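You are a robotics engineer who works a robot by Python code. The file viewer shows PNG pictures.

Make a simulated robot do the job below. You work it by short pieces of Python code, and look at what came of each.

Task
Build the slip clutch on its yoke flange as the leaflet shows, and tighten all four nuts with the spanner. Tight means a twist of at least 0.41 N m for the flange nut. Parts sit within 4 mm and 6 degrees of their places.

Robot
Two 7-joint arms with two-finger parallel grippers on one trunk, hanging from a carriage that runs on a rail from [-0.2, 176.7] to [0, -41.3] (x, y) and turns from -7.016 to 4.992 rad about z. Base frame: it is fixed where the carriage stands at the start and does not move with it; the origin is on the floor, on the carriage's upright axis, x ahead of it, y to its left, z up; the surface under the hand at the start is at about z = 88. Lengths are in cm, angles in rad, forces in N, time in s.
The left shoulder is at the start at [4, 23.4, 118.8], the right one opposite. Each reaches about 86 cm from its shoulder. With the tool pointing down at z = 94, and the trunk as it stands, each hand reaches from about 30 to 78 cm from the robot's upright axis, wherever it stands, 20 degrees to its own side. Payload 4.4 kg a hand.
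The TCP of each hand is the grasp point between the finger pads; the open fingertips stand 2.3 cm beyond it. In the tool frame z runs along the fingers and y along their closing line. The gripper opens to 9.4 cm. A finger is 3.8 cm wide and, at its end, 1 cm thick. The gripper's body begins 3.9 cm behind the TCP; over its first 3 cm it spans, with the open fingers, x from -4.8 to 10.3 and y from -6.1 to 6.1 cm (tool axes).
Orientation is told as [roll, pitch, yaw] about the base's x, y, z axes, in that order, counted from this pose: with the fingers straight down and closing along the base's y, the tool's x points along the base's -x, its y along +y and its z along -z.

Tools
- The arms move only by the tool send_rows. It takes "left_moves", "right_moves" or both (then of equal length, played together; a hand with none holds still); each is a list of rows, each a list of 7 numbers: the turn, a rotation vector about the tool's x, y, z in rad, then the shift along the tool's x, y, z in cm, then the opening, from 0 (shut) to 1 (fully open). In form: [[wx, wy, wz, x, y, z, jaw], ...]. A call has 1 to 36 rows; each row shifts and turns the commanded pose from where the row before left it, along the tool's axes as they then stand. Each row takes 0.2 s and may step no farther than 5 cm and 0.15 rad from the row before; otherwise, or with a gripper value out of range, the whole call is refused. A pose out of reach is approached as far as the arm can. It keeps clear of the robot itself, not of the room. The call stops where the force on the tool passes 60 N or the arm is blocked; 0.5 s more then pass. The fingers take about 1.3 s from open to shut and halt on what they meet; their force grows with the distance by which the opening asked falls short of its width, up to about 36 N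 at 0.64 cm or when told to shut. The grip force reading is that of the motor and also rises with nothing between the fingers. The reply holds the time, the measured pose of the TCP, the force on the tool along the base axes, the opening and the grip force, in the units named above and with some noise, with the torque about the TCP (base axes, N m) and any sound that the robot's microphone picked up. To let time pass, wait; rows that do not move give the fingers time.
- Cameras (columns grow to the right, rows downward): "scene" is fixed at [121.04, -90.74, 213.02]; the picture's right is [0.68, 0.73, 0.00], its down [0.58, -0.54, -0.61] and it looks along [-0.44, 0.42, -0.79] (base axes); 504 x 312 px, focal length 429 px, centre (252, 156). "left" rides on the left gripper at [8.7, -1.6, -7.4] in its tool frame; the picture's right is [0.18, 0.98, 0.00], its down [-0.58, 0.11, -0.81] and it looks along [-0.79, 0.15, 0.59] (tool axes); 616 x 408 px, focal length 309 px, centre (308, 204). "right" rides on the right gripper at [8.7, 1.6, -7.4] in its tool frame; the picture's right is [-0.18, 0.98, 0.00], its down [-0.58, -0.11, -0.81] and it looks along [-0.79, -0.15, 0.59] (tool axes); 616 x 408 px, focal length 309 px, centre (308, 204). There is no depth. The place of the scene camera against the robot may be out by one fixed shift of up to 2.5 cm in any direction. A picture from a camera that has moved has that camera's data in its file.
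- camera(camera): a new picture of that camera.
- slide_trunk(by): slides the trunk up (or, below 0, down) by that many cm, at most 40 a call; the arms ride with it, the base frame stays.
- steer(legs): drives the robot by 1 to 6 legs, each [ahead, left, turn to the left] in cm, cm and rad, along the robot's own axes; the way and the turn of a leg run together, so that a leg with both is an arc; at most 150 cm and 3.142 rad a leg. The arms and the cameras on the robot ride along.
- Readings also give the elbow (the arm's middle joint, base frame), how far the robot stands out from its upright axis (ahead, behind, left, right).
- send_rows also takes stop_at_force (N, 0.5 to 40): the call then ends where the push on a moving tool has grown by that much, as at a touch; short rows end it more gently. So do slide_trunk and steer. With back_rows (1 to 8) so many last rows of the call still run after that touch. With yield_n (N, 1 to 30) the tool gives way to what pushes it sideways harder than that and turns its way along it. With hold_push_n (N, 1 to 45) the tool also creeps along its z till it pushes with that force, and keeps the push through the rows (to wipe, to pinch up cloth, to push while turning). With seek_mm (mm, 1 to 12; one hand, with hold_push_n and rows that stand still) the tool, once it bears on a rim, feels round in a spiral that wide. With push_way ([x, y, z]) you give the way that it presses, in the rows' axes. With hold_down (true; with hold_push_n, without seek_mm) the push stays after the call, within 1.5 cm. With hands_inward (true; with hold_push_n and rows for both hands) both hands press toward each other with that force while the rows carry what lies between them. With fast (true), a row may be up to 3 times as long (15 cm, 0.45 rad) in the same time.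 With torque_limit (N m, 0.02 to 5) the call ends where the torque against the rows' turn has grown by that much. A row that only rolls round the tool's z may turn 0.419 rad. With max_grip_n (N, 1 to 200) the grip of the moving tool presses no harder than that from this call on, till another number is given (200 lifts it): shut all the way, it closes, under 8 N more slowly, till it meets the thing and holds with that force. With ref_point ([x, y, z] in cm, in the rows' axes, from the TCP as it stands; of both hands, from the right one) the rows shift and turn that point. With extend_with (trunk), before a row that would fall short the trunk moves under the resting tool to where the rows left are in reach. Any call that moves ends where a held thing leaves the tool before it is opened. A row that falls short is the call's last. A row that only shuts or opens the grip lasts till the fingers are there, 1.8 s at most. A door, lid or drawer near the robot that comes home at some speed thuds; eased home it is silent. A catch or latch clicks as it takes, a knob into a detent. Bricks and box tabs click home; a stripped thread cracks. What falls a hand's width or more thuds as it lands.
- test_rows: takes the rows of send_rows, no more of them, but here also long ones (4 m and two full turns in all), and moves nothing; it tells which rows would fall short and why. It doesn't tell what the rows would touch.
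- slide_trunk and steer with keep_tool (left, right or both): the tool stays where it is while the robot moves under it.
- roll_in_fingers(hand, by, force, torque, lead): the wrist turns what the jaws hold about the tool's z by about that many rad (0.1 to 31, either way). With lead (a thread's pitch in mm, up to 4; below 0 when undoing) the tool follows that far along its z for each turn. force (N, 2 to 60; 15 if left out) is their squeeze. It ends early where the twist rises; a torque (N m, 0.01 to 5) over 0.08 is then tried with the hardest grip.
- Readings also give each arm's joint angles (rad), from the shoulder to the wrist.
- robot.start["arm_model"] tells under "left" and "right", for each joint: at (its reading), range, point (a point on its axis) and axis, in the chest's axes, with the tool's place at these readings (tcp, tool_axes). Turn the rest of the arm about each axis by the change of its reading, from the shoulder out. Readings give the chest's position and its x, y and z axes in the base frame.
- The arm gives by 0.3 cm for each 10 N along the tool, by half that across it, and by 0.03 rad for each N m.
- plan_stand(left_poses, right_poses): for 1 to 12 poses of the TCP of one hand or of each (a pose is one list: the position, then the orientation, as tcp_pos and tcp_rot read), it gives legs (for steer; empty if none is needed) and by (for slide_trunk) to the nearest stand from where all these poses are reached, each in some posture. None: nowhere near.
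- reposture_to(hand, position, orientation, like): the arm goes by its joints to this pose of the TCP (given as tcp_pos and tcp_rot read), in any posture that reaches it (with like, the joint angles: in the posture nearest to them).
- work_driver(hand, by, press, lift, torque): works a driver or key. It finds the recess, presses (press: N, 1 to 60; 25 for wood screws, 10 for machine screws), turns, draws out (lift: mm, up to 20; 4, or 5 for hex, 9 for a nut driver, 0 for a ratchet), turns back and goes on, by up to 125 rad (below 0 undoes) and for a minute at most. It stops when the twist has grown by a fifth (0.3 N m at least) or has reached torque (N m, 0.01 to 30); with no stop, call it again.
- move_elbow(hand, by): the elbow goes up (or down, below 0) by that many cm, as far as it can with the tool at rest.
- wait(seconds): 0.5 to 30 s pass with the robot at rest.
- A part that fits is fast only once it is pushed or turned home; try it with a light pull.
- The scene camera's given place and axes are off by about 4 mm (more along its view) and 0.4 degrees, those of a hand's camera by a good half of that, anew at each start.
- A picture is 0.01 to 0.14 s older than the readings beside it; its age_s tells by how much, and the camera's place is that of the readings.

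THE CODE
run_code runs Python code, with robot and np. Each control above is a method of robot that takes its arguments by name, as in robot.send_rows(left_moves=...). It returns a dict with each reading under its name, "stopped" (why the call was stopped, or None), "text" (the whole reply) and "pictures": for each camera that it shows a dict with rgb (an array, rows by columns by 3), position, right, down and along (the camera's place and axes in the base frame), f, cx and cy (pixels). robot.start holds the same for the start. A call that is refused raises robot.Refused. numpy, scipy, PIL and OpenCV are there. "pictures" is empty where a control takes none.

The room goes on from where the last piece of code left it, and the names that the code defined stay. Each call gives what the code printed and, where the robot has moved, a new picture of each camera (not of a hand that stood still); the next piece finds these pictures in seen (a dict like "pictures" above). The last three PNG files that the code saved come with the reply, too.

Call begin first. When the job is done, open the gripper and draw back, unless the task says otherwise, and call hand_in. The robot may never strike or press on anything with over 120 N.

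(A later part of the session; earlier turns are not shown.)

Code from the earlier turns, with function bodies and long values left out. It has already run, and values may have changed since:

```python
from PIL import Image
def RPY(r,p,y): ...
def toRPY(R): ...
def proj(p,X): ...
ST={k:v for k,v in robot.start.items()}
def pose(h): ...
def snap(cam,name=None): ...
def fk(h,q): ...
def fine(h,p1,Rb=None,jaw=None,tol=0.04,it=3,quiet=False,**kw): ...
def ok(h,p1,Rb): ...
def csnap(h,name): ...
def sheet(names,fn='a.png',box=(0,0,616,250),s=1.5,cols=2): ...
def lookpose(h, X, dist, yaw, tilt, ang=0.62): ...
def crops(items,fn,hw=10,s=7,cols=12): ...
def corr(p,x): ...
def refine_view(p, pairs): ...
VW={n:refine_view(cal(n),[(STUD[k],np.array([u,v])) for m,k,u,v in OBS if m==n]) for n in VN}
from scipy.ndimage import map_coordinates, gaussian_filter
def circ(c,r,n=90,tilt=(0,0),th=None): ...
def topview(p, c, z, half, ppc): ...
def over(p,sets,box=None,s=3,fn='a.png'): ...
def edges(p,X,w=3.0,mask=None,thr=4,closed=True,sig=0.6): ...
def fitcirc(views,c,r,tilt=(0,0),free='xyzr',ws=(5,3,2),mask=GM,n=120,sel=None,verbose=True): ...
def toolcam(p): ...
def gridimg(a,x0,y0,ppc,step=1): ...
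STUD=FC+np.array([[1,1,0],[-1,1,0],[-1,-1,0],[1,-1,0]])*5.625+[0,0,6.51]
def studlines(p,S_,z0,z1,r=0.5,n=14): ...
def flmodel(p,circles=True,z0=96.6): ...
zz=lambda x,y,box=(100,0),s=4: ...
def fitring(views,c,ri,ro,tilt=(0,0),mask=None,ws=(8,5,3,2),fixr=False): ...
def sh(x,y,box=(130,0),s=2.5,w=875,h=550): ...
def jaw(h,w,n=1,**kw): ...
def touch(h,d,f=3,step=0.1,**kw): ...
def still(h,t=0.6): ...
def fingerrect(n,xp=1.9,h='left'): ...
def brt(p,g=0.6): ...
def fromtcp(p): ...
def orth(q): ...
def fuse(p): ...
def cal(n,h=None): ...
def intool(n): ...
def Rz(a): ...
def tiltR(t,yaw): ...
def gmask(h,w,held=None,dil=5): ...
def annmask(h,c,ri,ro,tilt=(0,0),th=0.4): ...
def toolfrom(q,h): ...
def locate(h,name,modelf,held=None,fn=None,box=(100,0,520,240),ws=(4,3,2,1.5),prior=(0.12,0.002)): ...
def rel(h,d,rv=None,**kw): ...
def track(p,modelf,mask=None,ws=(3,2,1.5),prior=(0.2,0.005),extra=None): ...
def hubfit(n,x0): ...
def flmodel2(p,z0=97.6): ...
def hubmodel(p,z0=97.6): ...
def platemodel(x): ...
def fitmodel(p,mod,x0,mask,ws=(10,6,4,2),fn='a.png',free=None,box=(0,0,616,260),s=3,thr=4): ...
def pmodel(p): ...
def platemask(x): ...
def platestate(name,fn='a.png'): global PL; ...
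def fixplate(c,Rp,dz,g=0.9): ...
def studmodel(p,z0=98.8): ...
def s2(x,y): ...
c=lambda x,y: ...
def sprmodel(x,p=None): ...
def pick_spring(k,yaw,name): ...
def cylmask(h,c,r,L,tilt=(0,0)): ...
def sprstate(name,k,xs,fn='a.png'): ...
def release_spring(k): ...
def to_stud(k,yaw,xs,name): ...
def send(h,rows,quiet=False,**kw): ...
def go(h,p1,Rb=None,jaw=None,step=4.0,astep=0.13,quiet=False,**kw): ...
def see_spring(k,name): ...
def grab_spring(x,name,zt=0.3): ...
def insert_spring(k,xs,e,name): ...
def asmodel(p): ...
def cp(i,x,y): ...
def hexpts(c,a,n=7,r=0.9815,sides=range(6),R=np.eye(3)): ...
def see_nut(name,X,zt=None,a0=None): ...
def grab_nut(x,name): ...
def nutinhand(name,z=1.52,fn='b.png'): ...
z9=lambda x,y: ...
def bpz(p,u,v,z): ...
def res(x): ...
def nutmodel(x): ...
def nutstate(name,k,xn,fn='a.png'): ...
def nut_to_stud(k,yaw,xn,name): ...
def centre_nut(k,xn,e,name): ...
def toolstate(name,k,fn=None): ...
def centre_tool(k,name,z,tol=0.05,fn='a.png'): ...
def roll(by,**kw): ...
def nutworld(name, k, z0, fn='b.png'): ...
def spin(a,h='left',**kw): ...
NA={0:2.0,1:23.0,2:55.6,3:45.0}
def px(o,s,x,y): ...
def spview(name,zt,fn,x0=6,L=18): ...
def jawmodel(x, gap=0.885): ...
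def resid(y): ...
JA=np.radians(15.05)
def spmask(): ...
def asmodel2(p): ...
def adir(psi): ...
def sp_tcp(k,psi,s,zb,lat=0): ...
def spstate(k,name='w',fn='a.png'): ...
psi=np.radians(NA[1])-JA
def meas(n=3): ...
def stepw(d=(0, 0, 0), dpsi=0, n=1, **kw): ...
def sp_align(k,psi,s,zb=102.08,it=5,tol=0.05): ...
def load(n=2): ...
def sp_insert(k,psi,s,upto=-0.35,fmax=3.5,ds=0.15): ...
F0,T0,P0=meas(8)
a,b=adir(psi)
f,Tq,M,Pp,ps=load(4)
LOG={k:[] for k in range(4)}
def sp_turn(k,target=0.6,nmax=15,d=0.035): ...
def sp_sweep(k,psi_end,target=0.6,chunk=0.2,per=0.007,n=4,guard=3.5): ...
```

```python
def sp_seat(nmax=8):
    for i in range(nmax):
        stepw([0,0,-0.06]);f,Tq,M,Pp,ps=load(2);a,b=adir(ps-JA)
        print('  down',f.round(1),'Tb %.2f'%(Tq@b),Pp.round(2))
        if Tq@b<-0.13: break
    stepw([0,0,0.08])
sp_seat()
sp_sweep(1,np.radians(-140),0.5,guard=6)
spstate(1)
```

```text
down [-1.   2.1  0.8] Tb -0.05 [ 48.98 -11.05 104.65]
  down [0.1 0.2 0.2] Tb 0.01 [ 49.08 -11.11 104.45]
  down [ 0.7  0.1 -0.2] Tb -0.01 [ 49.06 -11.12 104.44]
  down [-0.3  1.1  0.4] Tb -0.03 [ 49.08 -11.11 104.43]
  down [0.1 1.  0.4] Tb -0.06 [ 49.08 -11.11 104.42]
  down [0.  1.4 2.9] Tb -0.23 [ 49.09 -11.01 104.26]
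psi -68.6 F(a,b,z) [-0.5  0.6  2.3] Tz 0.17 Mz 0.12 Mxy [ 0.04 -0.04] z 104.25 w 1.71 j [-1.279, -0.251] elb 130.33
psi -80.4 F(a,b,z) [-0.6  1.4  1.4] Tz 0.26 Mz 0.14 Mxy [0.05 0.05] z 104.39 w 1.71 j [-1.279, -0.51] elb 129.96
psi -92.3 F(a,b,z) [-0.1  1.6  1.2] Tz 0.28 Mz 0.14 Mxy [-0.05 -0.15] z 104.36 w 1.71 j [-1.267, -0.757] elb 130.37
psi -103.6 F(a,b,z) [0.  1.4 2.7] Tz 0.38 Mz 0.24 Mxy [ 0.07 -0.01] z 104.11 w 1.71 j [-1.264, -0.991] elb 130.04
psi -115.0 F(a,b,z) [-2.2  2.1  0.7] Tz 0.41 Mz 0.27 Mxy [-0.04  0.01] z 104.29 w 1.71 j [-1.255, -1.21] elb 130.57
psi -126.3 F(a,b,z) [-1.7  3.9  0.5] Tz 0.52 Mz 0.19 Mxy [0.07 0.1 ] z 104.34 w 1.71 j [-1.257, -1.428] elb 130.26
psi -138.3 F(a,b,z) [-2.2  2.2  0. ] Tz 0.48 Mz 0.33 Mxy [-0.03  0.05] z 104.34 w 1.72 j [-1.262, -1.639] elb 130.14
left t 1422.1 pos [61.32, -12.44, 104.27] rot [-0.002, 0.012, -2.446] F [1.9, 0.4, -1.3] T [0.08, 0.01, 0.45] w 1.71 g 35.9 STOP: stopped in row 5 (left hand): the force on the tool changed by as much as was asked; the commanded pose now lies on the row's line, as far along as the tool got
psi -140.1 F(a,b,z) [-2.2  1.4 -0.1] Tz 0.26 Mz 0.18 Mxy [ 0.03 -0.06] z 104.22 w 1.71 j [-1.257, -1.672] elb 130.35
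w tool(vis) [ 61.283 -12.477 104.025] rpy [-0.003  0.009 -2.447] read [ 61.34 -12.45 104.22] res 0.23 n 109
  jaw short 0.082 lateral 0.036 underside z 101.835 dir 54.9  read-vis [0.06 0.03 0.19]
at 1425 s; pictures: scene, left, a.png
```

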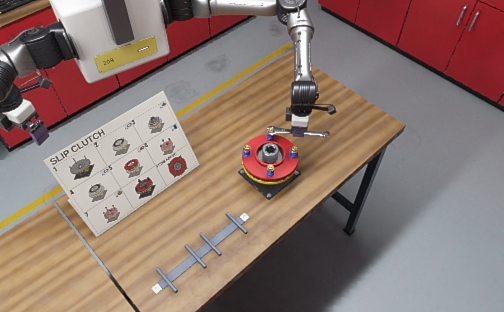

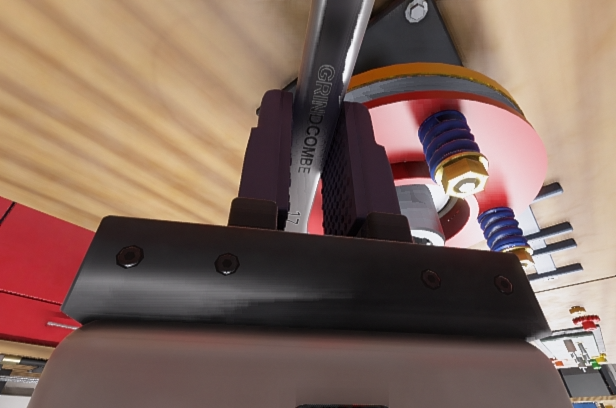

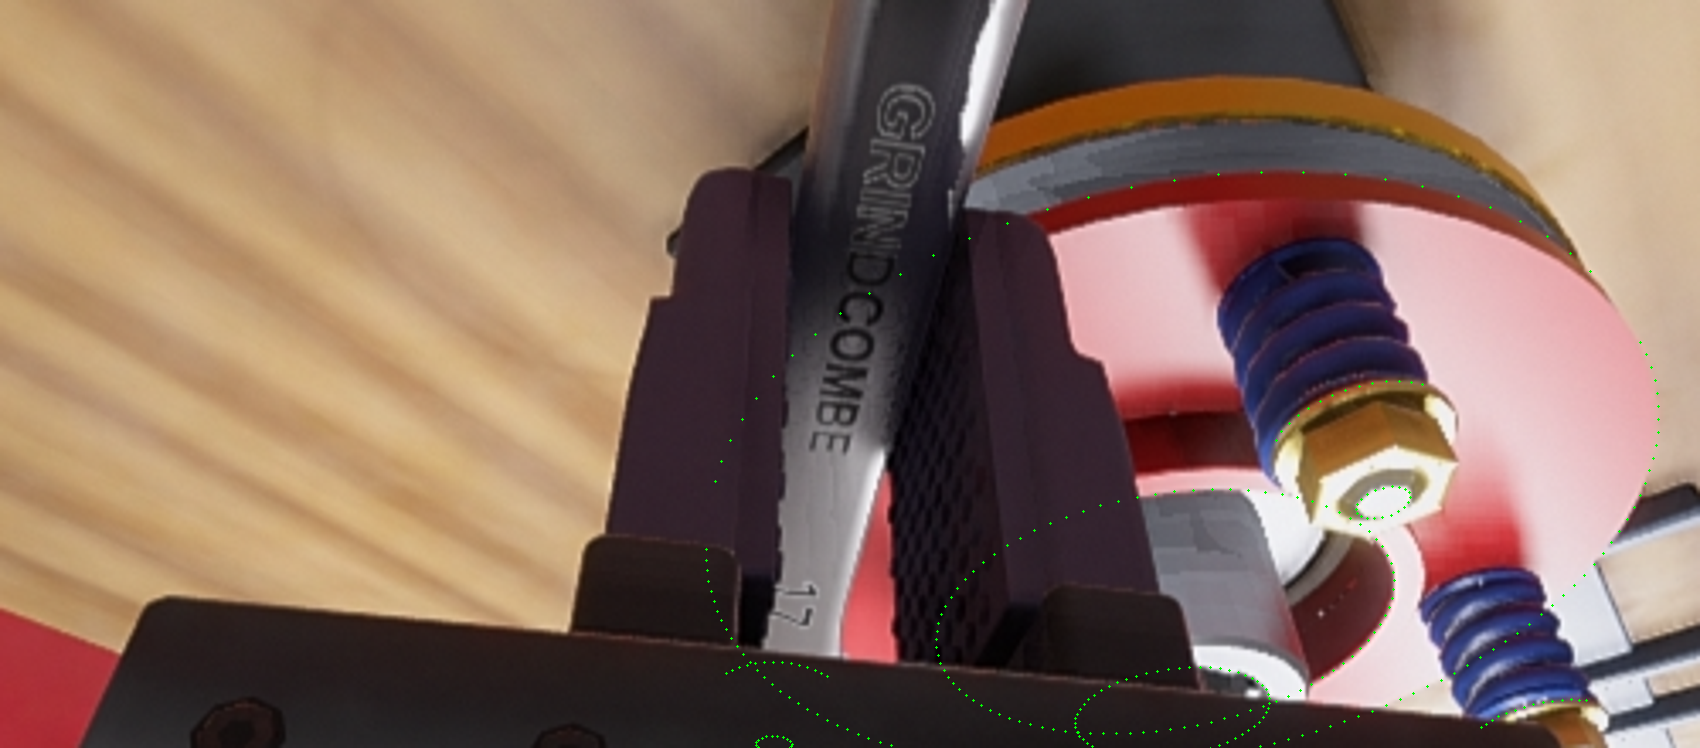

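```python
def sp_off(k):
    stepw(dpsi=0.04,n=3)
    f,Tq,M,Pp,ps=load(3);a,b=adir(ps);print('unloaded',f.round(1),Tq.round(2),'psi %.1f'%np.degrees(ps))
    stepw(b*np.clip(Tq[2]*0.4,-.2,.2)+[0,0,0.05])
    r=stepw(-a*3.0,n=12,stop_at_force=7)
    assert not r['stopped']
    r=stepw([0,0,3.0],n=3,stop_at_force=6)
    assert not r['stopped']
    return np.degrees(ps+JA)%60
def swing(psi,T):
    # at height: turn the long way as j7 needs; psi is unwrapped (-4.2..2)
    p,R=pose('left');cur=toRPY(R)[2];j7=ST['left_joint angles'][6]
    cur+=2*np.pi*np.round((j7-1.0-cur)/(2*np.pi))
    n=int(np.ceil(abs(psi-cur)/1.5)) or 1
    for i in range(1,n+1):
        go('left',p+(np.array(T)-p)*i/n,RPY(0,0,cur+(psi-cur)*i/n),quiet=True)
def look_nut(k,psi,z0=102.6):
    T=np.r_[STUD[k][:2],107.3]-RPY(0,0,psi)@np.array([-3.5,-6.0,0])
    swing(psi,T)
    t,R=locate('left','w',asmodel2,spmask(),ws=(6,4,3,2,1.5),prior=(0.12,0.002))
    x=nutworld('w',k,z0);NA[k]=np.degrees(x[1])%60;return x
print(sp_off(1))
x=look_nut(1,np.radians(-40))
```

```text
unloaded [-0.9  2.5 -0.1] [-0.03 -0.05  0.23] psi -138.2
56.85257981444545
w tool(vis) [ 55.446 -12.04  107.115] rpy [-0.    -0.001 -0.696] read [ 55.48 -12.   107.35] res 0.23 n 182
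fit [102.682  -0.044   0.      0.   ] res 0.23 [6, 7, 7, 6, 7, 7, 18]
nut top z 102.682 corner angle 57.5
at 1436 s; pictures: scene, left, b.png
```

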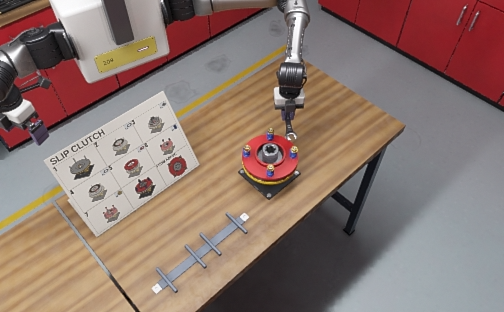

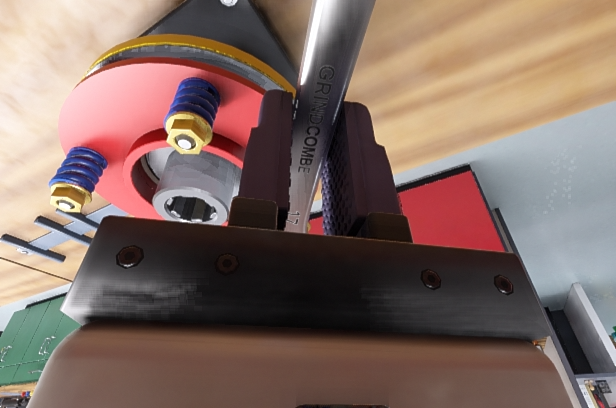

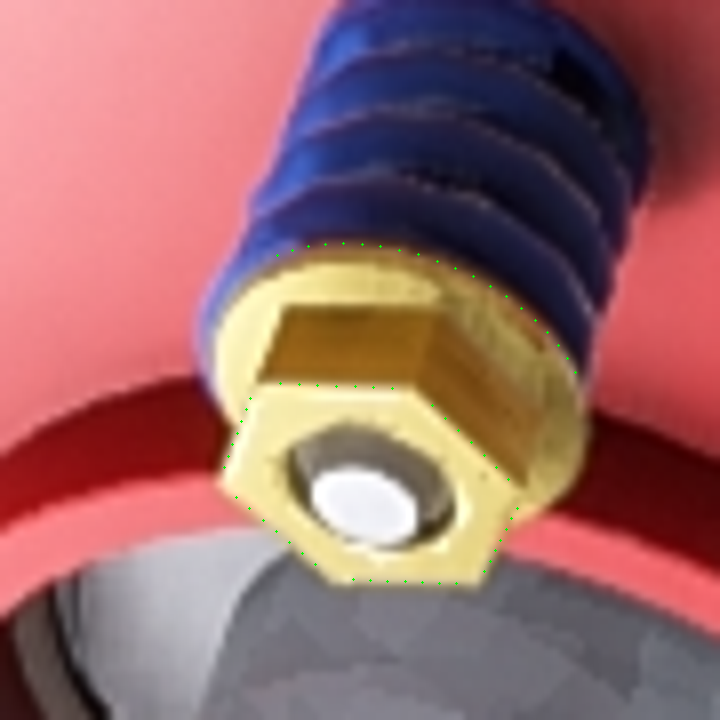

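```python
Image.fromarray(np.hstack([spview('sg5',1.56,None,L=13),spview('w',1.56,None,L=13)])).save('b.png')
def sp_bite(k,psi,zb=102.05,OF=np.array([0.17,0.1,0.27])):
    global F0,T0
    T=sp_tcp(k,psi,3.0,105.0)+OF
    swing(psi,T); print(ST['left_joint angles'],ST['left_elbow'])
    r=go('left',sp_tcp(k,psi,2.8,zb+0.1)+OF,RPY(0,0,psi),step=0.4,quiet=True,stop_at_force=4); assert not r['stopped']
    s_,l_,z_=sp_align(k,psi,2.3,zb)
    F0,T0,P0=meas(8);print('zero',F0.round(2),T0.round(3))
    a,b=adir(psi);s=s_
    while s>-0.45:
        ds=0.15 if (s>1.5 or s<0.3) else 0.3
        stepw(a*ds,n=2);s-=ds
        f,Tq,M,Pp,ps=load(2)
        print('s %.2f'%s,'F(a,b,z)',f.round(1),'Tz %.2f'%Tq[2],'Tb %.2f'%(Tq@b),Pp.round(2))
        if f[0]<(-5 if s>0.3 else -2.5) or abs(Tq[2])>0.5 or abs(Tq@b)>0.35: break
        if s<1.55 and abs(Tq[2])>0.08: stepw(b*np.clip(Tq[2]*0.35,-.08,.08))
    spstate(k,fn=None)
    return s
psi=np.radians(NA[1])-JA
s=sp_bite(1,psi,102.02)
```

```text
[1.747, 0.853, -1.953, 2.135, 1.538, -1.3, 2.204] [39.69, 2.86, 132.38]
w tool(vis) [ 46.117 -27.95  104.058] rpy [0.004 0.001 0.741] read [ 46.46 -27.88 104.41] res 0.28 n 110
  jaw short 2.964 lateral -0.016 underside z 101.954 dir 57.5  read-vis [0.34 0.07 0.35]
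w tool(vis) [ 46.491 -27.382 104.182] rpy [0.003 0.001 0.741] read [ 46.73 -27.28 104.49] res 0.34 n 122
  jaw short 2.285 lateral -0.026 underside z 102.073 dir 57.5  read-vis [0.24 0.1  0.31]
zero [-0.21  0.02 -1.45] [-0.004  0.016 -0.001]
s 2.14 F(a,b,z) [0.3 0.2 0.3] Tz 0.03 Tb -0.00 [ 46.73 -27.22 104.5 ]
s 1.99 F(a,b,z) [ 0.3 -0.6  0.1] Tz -0.03 Tb -0.00 [ 46.84 -27.04 104.66]
s 1.84 F(a,b,z) [ 0.1 -0.4  0.4] Tz 0.01 Tb 0.02 [ 46.78 -26.88 104.52]
s 1.69 F(a,b,z) [-0.3 -0.4  0.5] Tz -0.03 Tb -0.01 [ 46.89 -26.77 104.5 ]
s 1.54 F(a,b,z) [ 0.4 -0.2  0.2] Tz 0.01 Tb 0.00 [ 46.96 -26.73 104.45]
s 1.39 F(a,b,z) [ 0.3 -0.4 -0.3] Tz 0.01 Tb -0.00 [ 47.09 -26.42 104.44]
s 1.09 F(a,b,z) [0.5 0.5 0. ] Tz 0.05 Tb -0.04 [ 47.32 -26.24 104.36]
s 0.79 F(a,b,z) [ 0.2  0.8 -0.4] Tz 0.06 Tb -0.00 [ 47.4  -26.08 104.5 ]
s 0.49 F(a,b,z) [0.8 1.2 0.2] Tz 0.21 Tb 0.01 [ 47.4  -25.68 104.39]
s 0.19 F(a,b,z) [ 0.   0.5 -0.3] Tz 0.04 Tb 0.02 [ 47.68 -25.41 104.41]
s 0.04 F(a,b,z) [ 0.4 -0.6  0. ] Tz -0.04 Tb -0.00 [ 47.61 -25.35 104.43]
s -0.11 F(a,b,z) [-2.8 -0.9 -0.1] Tz -0.08 Tb 0.04 [ 47.71 -25.4  104.43]
w tool(vis) [ 47.657 -25.412 104.078] rpy [-0.005 -0.005  0.739] read [ 47.71 -25.4  104.43] res 0.33 n 122
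  jaw short -0.006 lateral 0.012 underside z 102.018 dir 57.4  read-vis [0.05 0.01 0.35]
at 1468 s; pictures: scene, left, b.png
```

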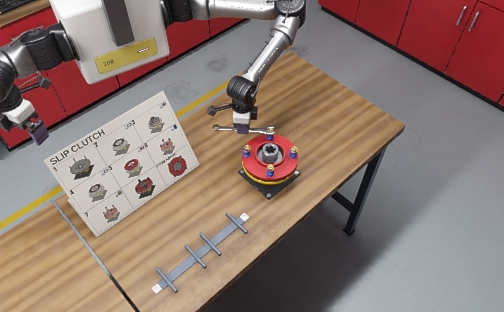

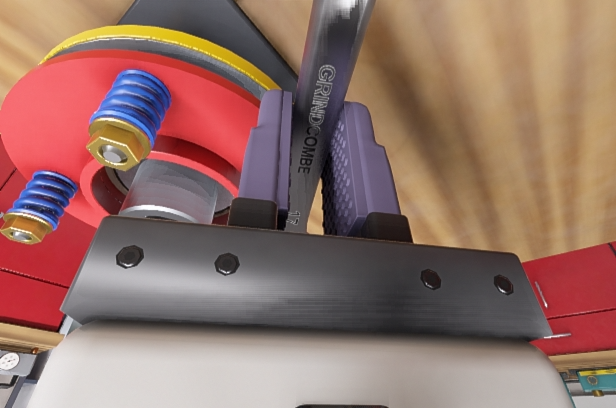

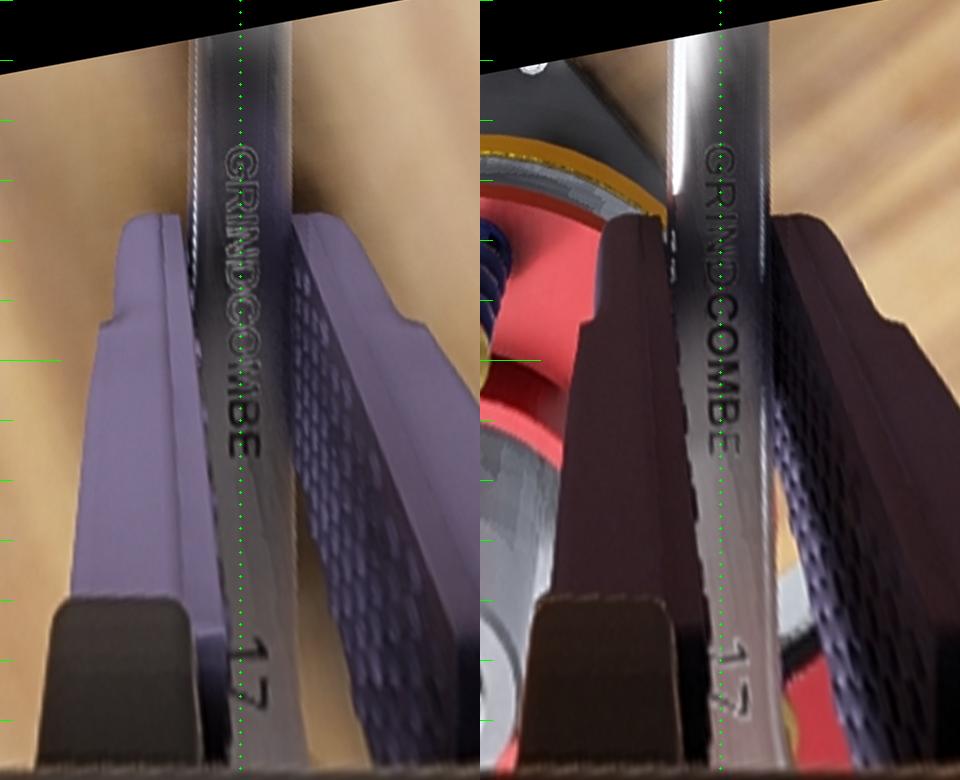

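```python
JX=np.array([-9.35,0.42,2.02])
stepw([0,0,-0.06])
sp_sweep(1,np.radians(-140),0.56,guard=7,n=5)
```

```text
left t 1473.1 pos [47.2, -24.37, 104.54] rot [-0.006, -0.001, 0.611] F [-1.6, -2.3, -0.6] T [-0.04, -0.02, 0.14] w 1.71 g 35.9 STOP: stopped in row 21 (left hand): the force on the tool changed by as much as was asked; the commanded pose now lies on the row's line, as far along as the tool got
psi 34.9 F(a,b,z) [-2.7  0.1  0.2] Tz 0.23 Mz 0.28 Mxy [-0.   -0.04] z 104.53 w 1.71 j [-1.257, 1.997] elb 131.05
at 1476 s; pictures: scene, left
```

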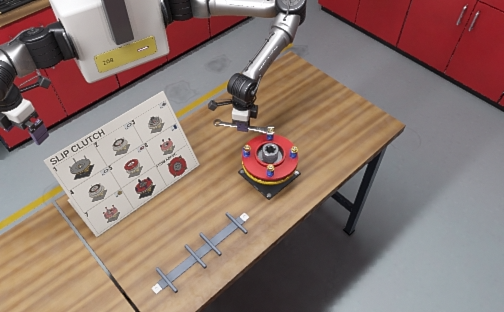

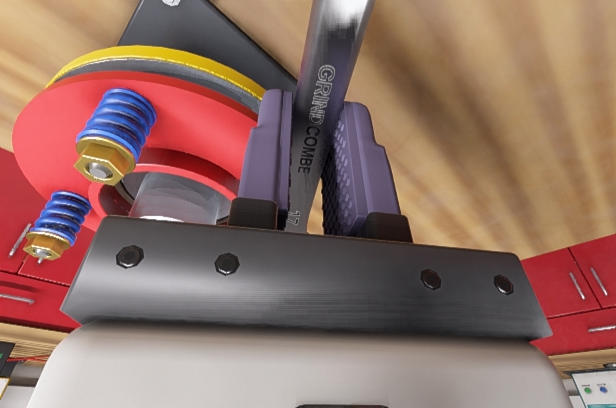

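```python
sp_sweep(1,np.radians(-140),0.56,chunk=0.16,guard=12,n=5)
```

```text
psi 25.5 F(a,b,z) [-2.5 -0.9  0.2] Tz 0.27 Mz 0.40 Mxy [-0.05 -0.01] z 104.39 w 1.71 j [-1.26, 1.826] elb 130.73
psi 16.2 F(a,b,z) [-3.   0.1  0.6] Tz 0.27 Mz 0.32 Mxy [-0.13  0.03] z 104.36 w 1.71 j [-1.264, 1.646] elb 130.77
left t 1495.2 pos [45.45, -21.11, 104.43] rot [-0.014, 0.0, 0.213] F [-0.2, -9.5, -2.4] T [-0.14, 0.03, 0.58] w 1.72 g 35.7 STOP: stopped in row 20 (left hand): the force on the tool changed by as much as was asked; the commanded pose now lies on the row's line, as far along as the tool got
psi 12.3 F(a,b,z) [-3.  -7.9 -1. ] Tz 0.62 Mz 1.40 Mxy [ 0.1  -0.03] z 104.44 w 1.72 j [-1.258, 1.553] elb 130.5
at 1498 s; pictures: scene, left
```

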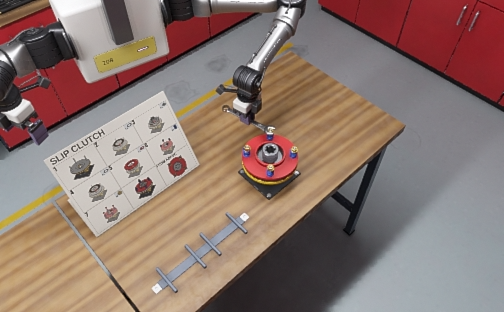

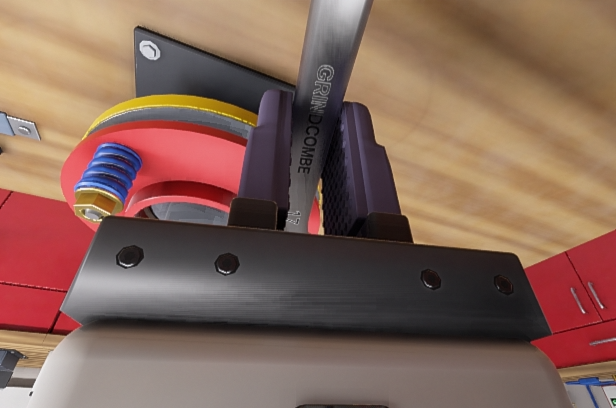

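```python
print([k for k in ST if 'sound' in k or 'hear' in k])
for i in range(8):
    stepw(dpsi=0.015,n=2);f,Tq,M,Pp,ps=load(2);print('psi %.1f'%np.degrees(ps),f.round(1),Tq.round(2),'Mz %.2f'%M[2])
    if M[2]<0.1: break
print(sp_off(1))
x=look_nut(1,np.radians(-40))
Image.fromarray(np.hstack([spview('sg5',1.56,None,L=13),spview('w',1.56,None,L=13)])).save('a.png')
```

```text
[]
psi 12.7 [-1.6 -3.6  0.2] [-0.12  0.07  0.4 ] Mz 0.76
psi 12.9 [-2.4 -1.5 -0.5] [-0.04  0.02  0.16] Mz 0.35
psi 13.8 [-2.2 -1.   1. ] [-0.02 -0.04 -0.09] Mz 0.04
unloaded [-0.8 -0.2  0.1] [-0.    0.02 -0.04] psi 16.2
31.264705602202298
w tool(vis) [ 55.368 -12.386 106.937] rpy [-0.004  0.004 -0.693] read [ 55.48 -12.45 107.13] res 0.24 n 171
fit [102.699   0.552   0.      0.   ] res 0.25 [7, 7, 7, 7, 7, 7, 18]
nut top z 102.699 corner angle 31.7
at 1512 s; pictures: scene, left, b.png, a.png
```

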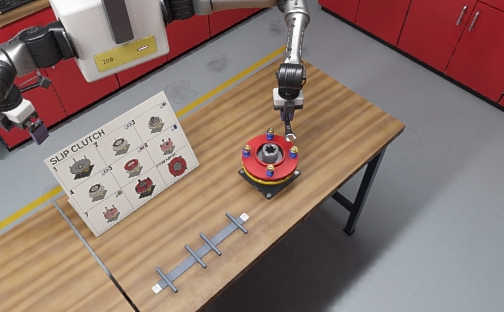

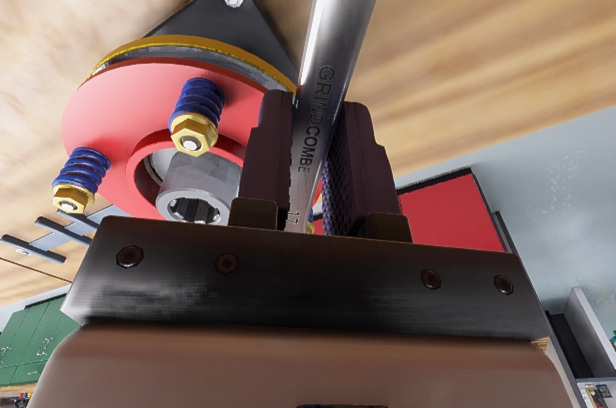

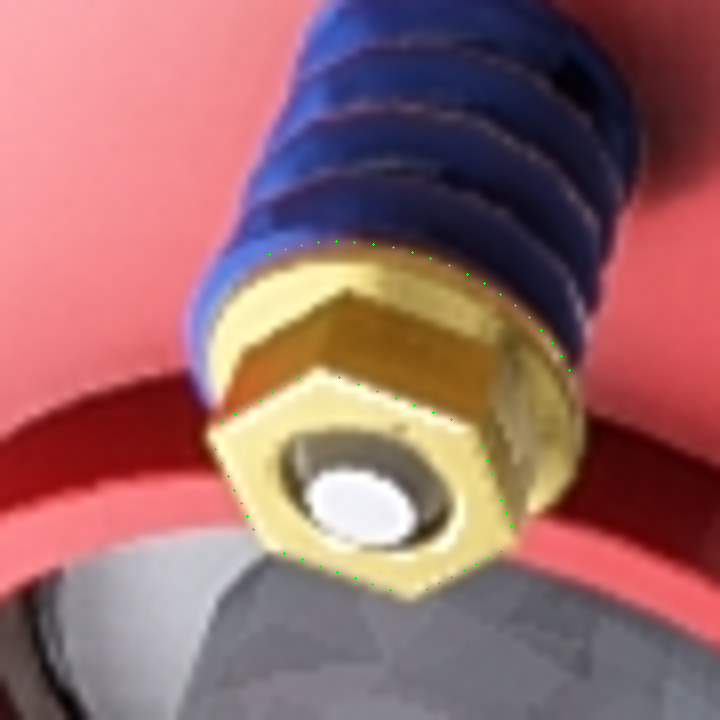

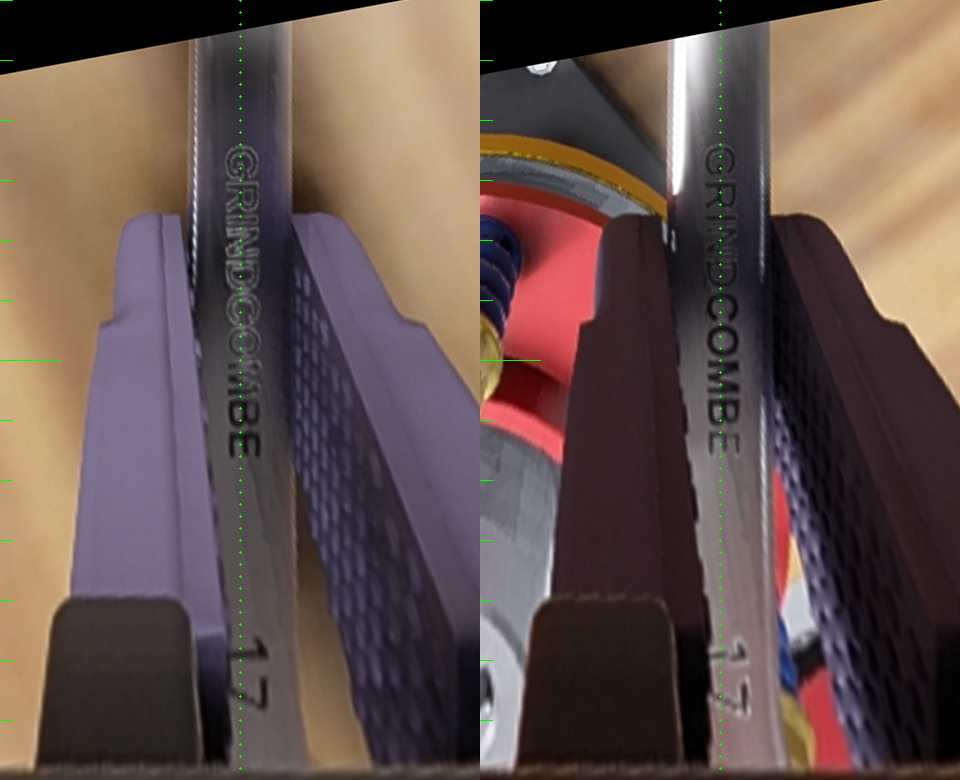

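```python
TURN={0:0,1:171.3,2:0,3:0}
p,R=pose('left'); r=go('left',[p[0],p[1],109],quiet=True)
swing(np.radians(40),[56,-30,109])
x=look_nut(3,np.radians(85),102.7)
psi=np.radians(NA[3]+60)-JA; print(np.degrees(psi))
s=sp_bite(3,psi,102.08,OF=np.array([0.1,0.1,0.3]))
```

```text
w tool(vis) [ 59.172 -33.363 107.06 ] rpy [-0.002 -0.005  1.481] read [ 59.26 -33.18 107.36] res 0.26 n 132
fit [102.721   1.128   0.      0.   ] res 0.45 [6, 4, 5, 5, 4, 5, 20]
nut top z 102.721 corner angle 4.6
49.5546913687708
[1.67, 0.449, -1.862, 1.525, 1.674, -1.332, 2.11] [45.39, -11.02, 130.93]
w tool(vis) [ 58.838 -39.976 104.181] rpy [0.003 0.007 0.865] read [ 58.94 -39.71 104.43] res 0.19 n 66
  jaw short 2.709 lateral -0.199 underside z 102.096 dir 4.6  read-vis [0.1  0.27 0.25]
w tool(vis) [ 58.837 -39.61  104.158] rpy [0.003 0.007 0.864] read [ 58.91 -39.47 104.43] res 0.22 n 72
  jaw short 2.379 lateral -0.046 underside z 102.077 dir 4.6  read-vis [0.07 0.14 0.27]
zero [ 0.04 -0.03 -1.08] [-0.006  0.019 -0.002]
s 2.23 F(a,b,z) [-0.9 -0.1  0.1] Tz -0.01 Tb -0.00 [ 58.81 -39.31 104.45]
s 2.08 F(a,b,z) [-0.4  0.5 -0.7] Tz 0.02 Tb -0.01 [ 58.89 -38.98 104.44]
s 1.93 F(a,b,z) [-0.1  0.1 -0.2] Tz -0.04 Tb -0.05 [ 58.97 -38.84 104.42]
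s 1.78 F(a,b,z) [ 0.4  0.2 -0. ] Tz 0.01 Tb -0.05 [ 59.14 -38.91 104.39]
s 1.63 F(a,b,z) [-0.3  0.8 -0.4] Tz 0.05 Tb 0.00 [ 59.18 -38.84 104.44]
s 1.48 F(a,b,z) [-2.6  1.9 -0.5] Tz 0.18 Tb 0.03 [ 59.15 -38.6  104.38]
s 1.18 F(a,b,z) [-6.2  1.1  0.5] Tz -0.01 Tb 0.02 [ 59.01 -38.46 104.44]
w tool(vis) [ 59.04  -38.714 104.088] rpy [0.001 0.009 0.861] read [ 59.01 -38.46 104.44] res 0.23 n 79
  jaw short 1.495 lateral 0.122 underside z 101.980 dir 4.4  read-vis [-0.03  0.25  0.35]
at 1540 s; pictures: scene, left, b.png
```

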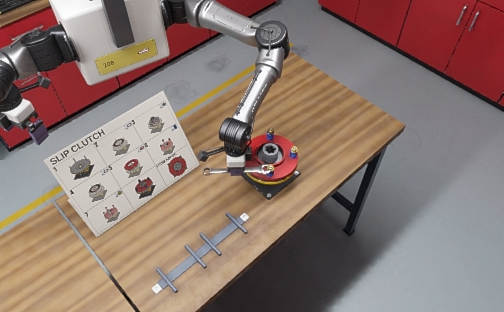

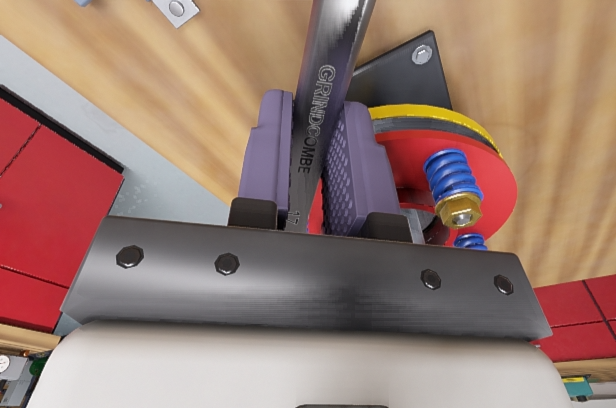

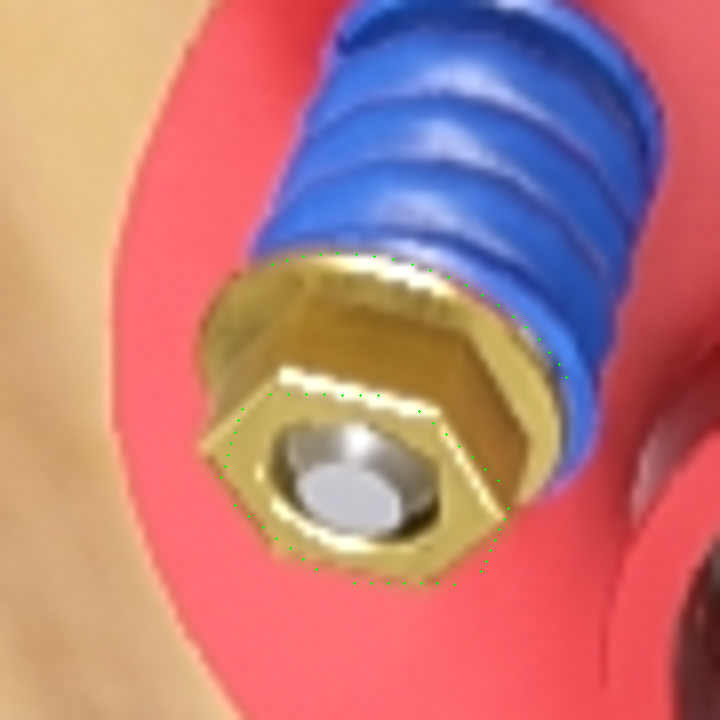

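```python
a,b=adir(psi)
r=stepw(-a*2.0,n=5); r=stepw([0,0,3.0],n=3)
def nutworld2(name,k,a0=None,fn='b.png'):
    q=VW[name];S_=STUD[k];g=gaussian_filter(q['rgb'].astype(float),(.7,.7,0))
    gy=np.gradient(g,axis=0);gx=np.gradient(g,axis=1)
    d=q['position'][:2]-S_[:2];a_=np.arctan2(d[1],d[0])
    def mod(x):
        c=np.array([S_[0]+x[2],S_[1]+x[3],x[0]])
        return hexpts(c,x[1],r=0.99)+[(circ(c-[0,0,0.93],1.23,th=a_+np.linspace(-.9,.9,20)),False)]
    def score(x):
        sc=0
        for X,_ in mod(x)[:6]:
            uv=proj(q,X);t=uv[-1]-uv[0];nr=np.array([-t[1],t[0]])/np.linalg.norm(t)
            G=np.stack([map_coordinates(gx[...,c]*nr[0]+gy[...,c]*nr[1],[uv[:,1],uv[:,0]],order=1) for c in range(3)],1) if False else np.stack([map_coordinates(gx[...,c],[uv[:,1],uv[:,0]],order=1)*nr[0]+map_coordinates(gy[...,c],[uv[:,1],uv[:,0]],order=1)*nr[1] for c in range(3)],1)
            sc+=np.sqrt(np.linalg.norm(G.mean(0)))
        return sc
    As=np.arange(0,60,3) if a0 is None else a0+np.arange(-12,13,3)
    out=[]
    for a in np.radians(As):
        out.append(max(((score(np.array([102.67,a,dx,dy])),np.degrees(a),dx,dy) for dx in(-.12,-.06,0,.06,.12) for dy in(-.12,-.06,0,.06,.12))))
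    best=max(out);print([ (round(o[1]),round(o[0],1)) for o in out])
    x0=np.array([102.67,np.radians(best[1]),best[2],best[3]])
    u,v=proj(q,[S_[0],S_[1],102.67]).astype(int)
    x=fitmodel(q,mod,x0,None,ws=(1.5,1.2),free=[1,2,3],box=(u-45,v-60,u+45,v+30),s=8,fn=fn,thr=2)
    print('corner angle %.1f'%(np.degrees(x[1])%60));return x
def look_nut(k,psi,a0=None):
    T=np.r_[STUD[k][:2],107.3]-RPY(0,0,psi)@np.array([-3.5,-6.0,0])
    swing(psi,T)
    t,R=locate('left','w',asmodel2,spmask(),ws=(6,4,3,2,1.5),prior=(0.12,0.002))
    x=nutworld2('w',k,a0);NA[k]=np.degrees(x[1])%60;return x
x=look_nut(3,np.radians(85))
```

```text
w tool(vis) [ 59.08  -33.131 107.04 ] rpy [-0.005  0.004  1.483] read [ 59.21 -32.98 107.26] res 0.29 n 130
[(0, np.float64(30.2)), (3, np.float64(29.2)), (6, np.float64(28.6)), (9, np.float64(28.4)), (12, np.float64(28.5)), (15, np.float64(28.8)), (18, np.float64(29.3)), (21, np.float64(29.7)), (24, np.float64(30.3)), (27, np.float64(31.0)), (30, np.float64(32.0)), (33, np.float64(33.0)), (36, np.float64(34.2)), (39, np.float64(34.9)), (42, np.float64(35.4)), (45, np.float64(35.4)), (48, np.float64(35.1)), (51, np.float64(34.0)), (54, np.float64(32.9)), (57, np.float64(31.5))]
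fit [102.67    0.789   0.089   0.004] res 0.30 [3, 6, 7, 7, 7, 6, 8]
corner angle 45.2
at 1544 s; pictures: scene, left, b.png
```

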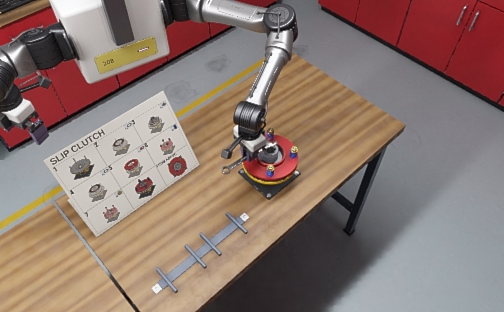

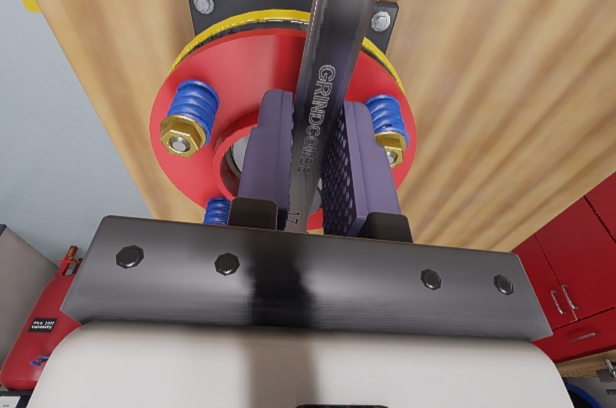

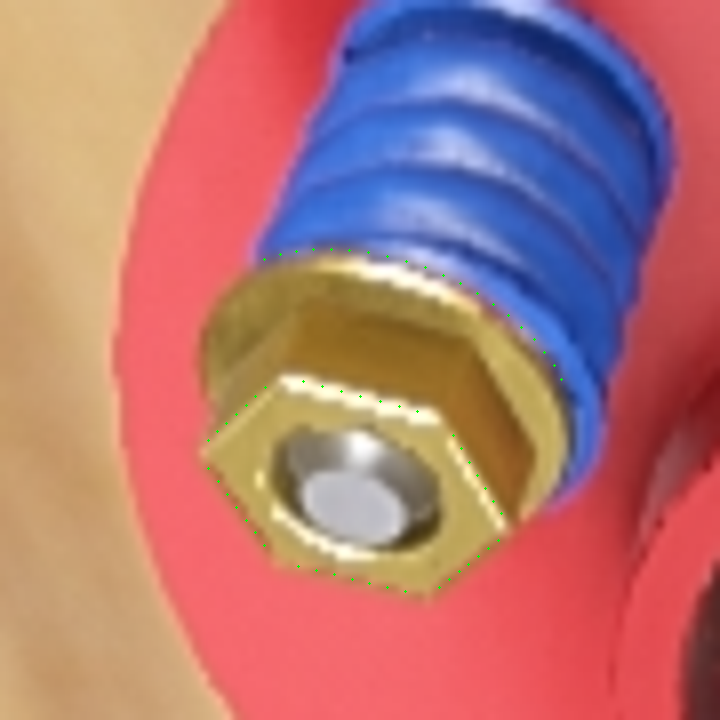

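```python
psi=np.radians(NA[3]+60)-JA; print(np.degrees(psi))
s=sp_bite(3,psi,102.08,OF=np.array([0.08,0.15,0.28]))
```

```text
90.1740068409006
[1.613, 0.278, -1.845, 1.068, 1.735, -1.363, 2.539] [46.08, -17.53, 129.86]
w tool(vis) [ 66.814 -42.265 104.14 ] rpy [ 0.001 -0.002  1.576] read [ 66.88 -41.96 104.37] res 0.21 n 11
  jaw short 2.956 lateral -0.010 underside z 102.137 dir 45.3  read-vis [0.07 0.3  0.23]
w tool(vis) [ 66.697 -41.778 104.076] rpy [ 0.001 -0.002  1.576] read [ 66.72 -41.57 104.41] res 0.17 n 13
  jaw short 2.456 lateral -0.027 underside z 102.075 dir 45.3  read-vis [0.02 0.21 0.33]
zero [ 0.03 -0.1  -1.15] [-0.01  -0.008 -0.001]
s 2.31 F(a,b,z) [ 0.1 -0.4 -0.1] Tz 0.00 Tb 0.02 [ 66.63 -41.44 104.29]
s 2.16 F(a,b,z) [-0.2  0.2  0.1] Tz 0.04 Tb -0.01 [ 66.53 -41.21 104.3 ]
s 2.01 F(a,b,z) [0.2 0.2 0.2] Tz -0.01 Tb 0.02 [ 66.66 -41.03 104.26]
s 1.86 F(a,b,z) [ 0.4 -0.6 -0. ] Tz -0.01 Tb 0.01 [ 66.5  -40.98 104.31]
s 1.71 F(a,b,z) [-1.9  0.8 -0.1] Tz 0.08 Tb 0.02 [ 66.45 -40.8  104.42]
s 1.56 F(a,b,z) [-3.7  1.2  0.8] Tz 0.09 Tb -0.08 [ 66.42 -40.79 104.39]
s 1.41 F(a,b,z) [ 0.   1.5 -0.1] Tz 0.09 Tb 0.01 [ 66.43 -40.54 104.36]
s 1.11 F(a,b,z) [-0.1  1.1 -0.3] Tz 0.11 Tb 0.02 [ 66.35 -40.38 104.32]
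s 0.81 F(a,b,z) [ 0.5 -0.  -0.5] Tz 0.00 Tb 0.00 [ 66.05 -40.04 104.3 ]
s 0.51 F(a,b,z) [0.5 0.5 0.1] Tz -0.01 Tb -0.06 [ 66.04 -39.75 104.34]
s 0.21 F(a,b,z) [0.1 0.8 0.6] Tz 0.05 Tb -0.02 [ 65.98 -39.48 104.32]
s 0.06 F(a,b,z) [ 0.2 -0.8 -0.1] Tz 0.01 Tb -0.02 [ 65.92 -39.26 104.3 ]
s -0.09 F(a,b,z) [-1.8  0.8  0.5] Tz -0.01 Tb -0.01 [ 65.9  -39.01 104.34]
s -0.24 F(a,b,z) [-2.5  0.3 -0.1] Tz -0.04 Tb 0.08 [ 65.89 -39.   104.38]
s -0.39 F(a,b,z) [-6.3  1.7  1. ] Tz 0.03 Tb 0.01 [ 65.88 -39.   104.39]
w tool(vis) [ 65.87  -39.378 104.084] rpy [0.001 0.006 1.567] read [ 65.89 -39.   104.4 ] res 0.25 n 20
  jaw short -0.045 lateral 0.064 underside z 102.009 dir 44.8  read-vis [0.02 0.38 0.32]
at 1579 s; pictures: scene, left
```

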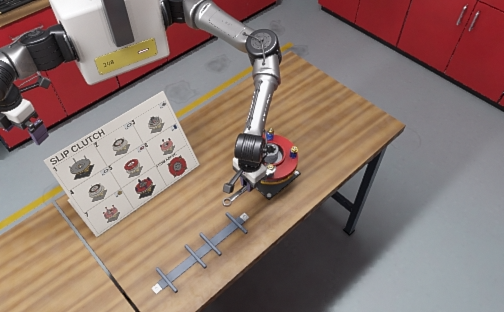

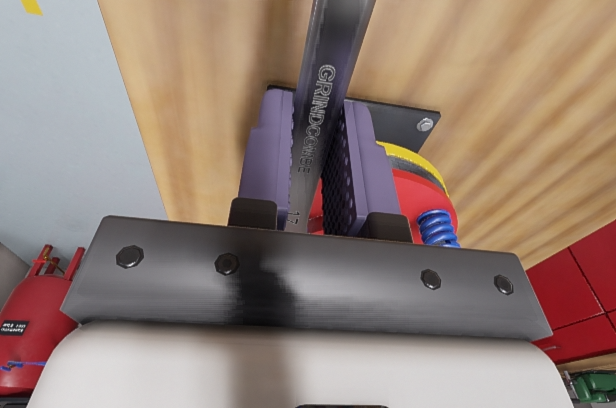

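```python
def sp_sweep(k,psi_end,target=0.6,chunk=0.2,per=0.008,n=3,guard=8,verbose=True):
    f=np.array([-2.5,0,0]);Tz=0;Mz=0
    while True:
        ps=toRPY(pose('left')[1])[2];rem=(ps-psi_end+0.5)%(2*np.pi)-0.5
        if rem<0.012: return None
        d=min(chunk,rem);a,b=adir(ps-d/2);g=min(1,d/0.15)
        corr_=g*(a*np.clip((f[0]+2.5)*0.015,-.06,.06)+np.array([0,0,np.clip(f[2]*0.02,-.04,.04)])+b*np.clip((Tz-0.4*Mz)*0.3,-.06,.06))-np.array([0,0,d*0.15/6.283])
        r=stepw(corr_,-d,n=min(36,int(np.ceil(d/per))),stop_at_force=guard)
        snd=[l for l in r['text'].split('\n') if not l.startswith(('left','right','time','trunk','robot x','stands','chest','stopped'))]
        f,Tq,M,Pp,ps=load(n);LOG[k].append((ps,M[2]));Tz=Tq[2];Mz=M[2]
        print('psi %.1f'%np.degrees(ps),'F(a,b,z)',f.round(1),'Tz %.2f'%Tq[2],'Mz %.2f'%M[2],'Mxy',M[:2].round(2),'z %.2f'%Pp[2],'j',ST['left_joint angles'][5:],'elb',ST['left_elbow'][2],snd or '')
        if M[2]>target or np.abs(f).max()>10: return M[2]
stepw(-adir(psi)[0]*0.12)
m=sp_sweep(3,np.radians(27),0.55)
assert m is None
a0=sp_off(3); old=NA[3]
x=look_nut(3,np.radians(85),a0); TURN[3]+=60+((old-NA[3]+30)%60-30); print(TURN)
```

```text
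psi 78.7 F(a,b,z) [-3.9 -0.1 -1.1] Tz -0.05 Mz 0.04 Mxy [-0.06 -0.1 ] z 104.18 j [-1.299, 2.429] elb 128.86 
psi 66.8 F(a,b,z) [-4.3 -0.1 -0.6] Tz -0.08 Mz 0.02 Mxy [-0.01 -0.05] z 104.33 j [-1.286, 2.283] elb 129.3 
psi 55.6 F(a,b,z) [-3.2 -2.8 -1.2] Tz -0.12 Mz 0.19 Mxy [0.05 0.09] z 104.25 j [-1.274, 2.136] elb 129.59 
psi 43.8 F(a,b,z) [-2.5 -1.6 -0.8] Tz -0.08 Mz 0.12 Mxy [0.09 0.07] z 104.39 j [-1.276, 1.972] elb 129.62 
psi 32.5 F(a,b,z) [-2.5 -2.5 -1.5] Tz -0.10 Mz 0.18 Mxy [0.1  0.01] z 104.24 j [-1.269, 1.798] elb 130.44 
psi 27.2 F(a,b,z) [-2.2 -1.4 -0.3] Tz 0.01 Mz 0.19 Mxy [0.06 0.04] z 104.26 j [-1.271, 1.717] elb 130.22 
unloaded [-0.6 -1.  -0.2] [-0.03  0.04 -0.09] psi 29.3
w tool(vis) [ 59.236 -33.133 106.996] rpy [-0.002  0.003  1.478] read [ 59.25 -33.05 107.13] res 0.30 n 139
[(32, np.float64(31.2)), (35, np.float64(32.3)), (38, np.float64(33.5)), (41, np.float64(34.3)), (44, np.float64(34.3)), (47, np.float64(34.7)), (50, np.float64(33.7)), (53, np.float64(32.3)), (56, np.float64(30.9))]
fit [102.67    0.804   0.07   -0.023] res 0.40 [6, 7, 7, 7, 7, 7, 10]
corner angle 46.1
{0: 0, 1: 171.3, 2: 0, 3: np.float64(59.17346938836035)}
at 1628 s; pictures: scene, left, b.png
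```

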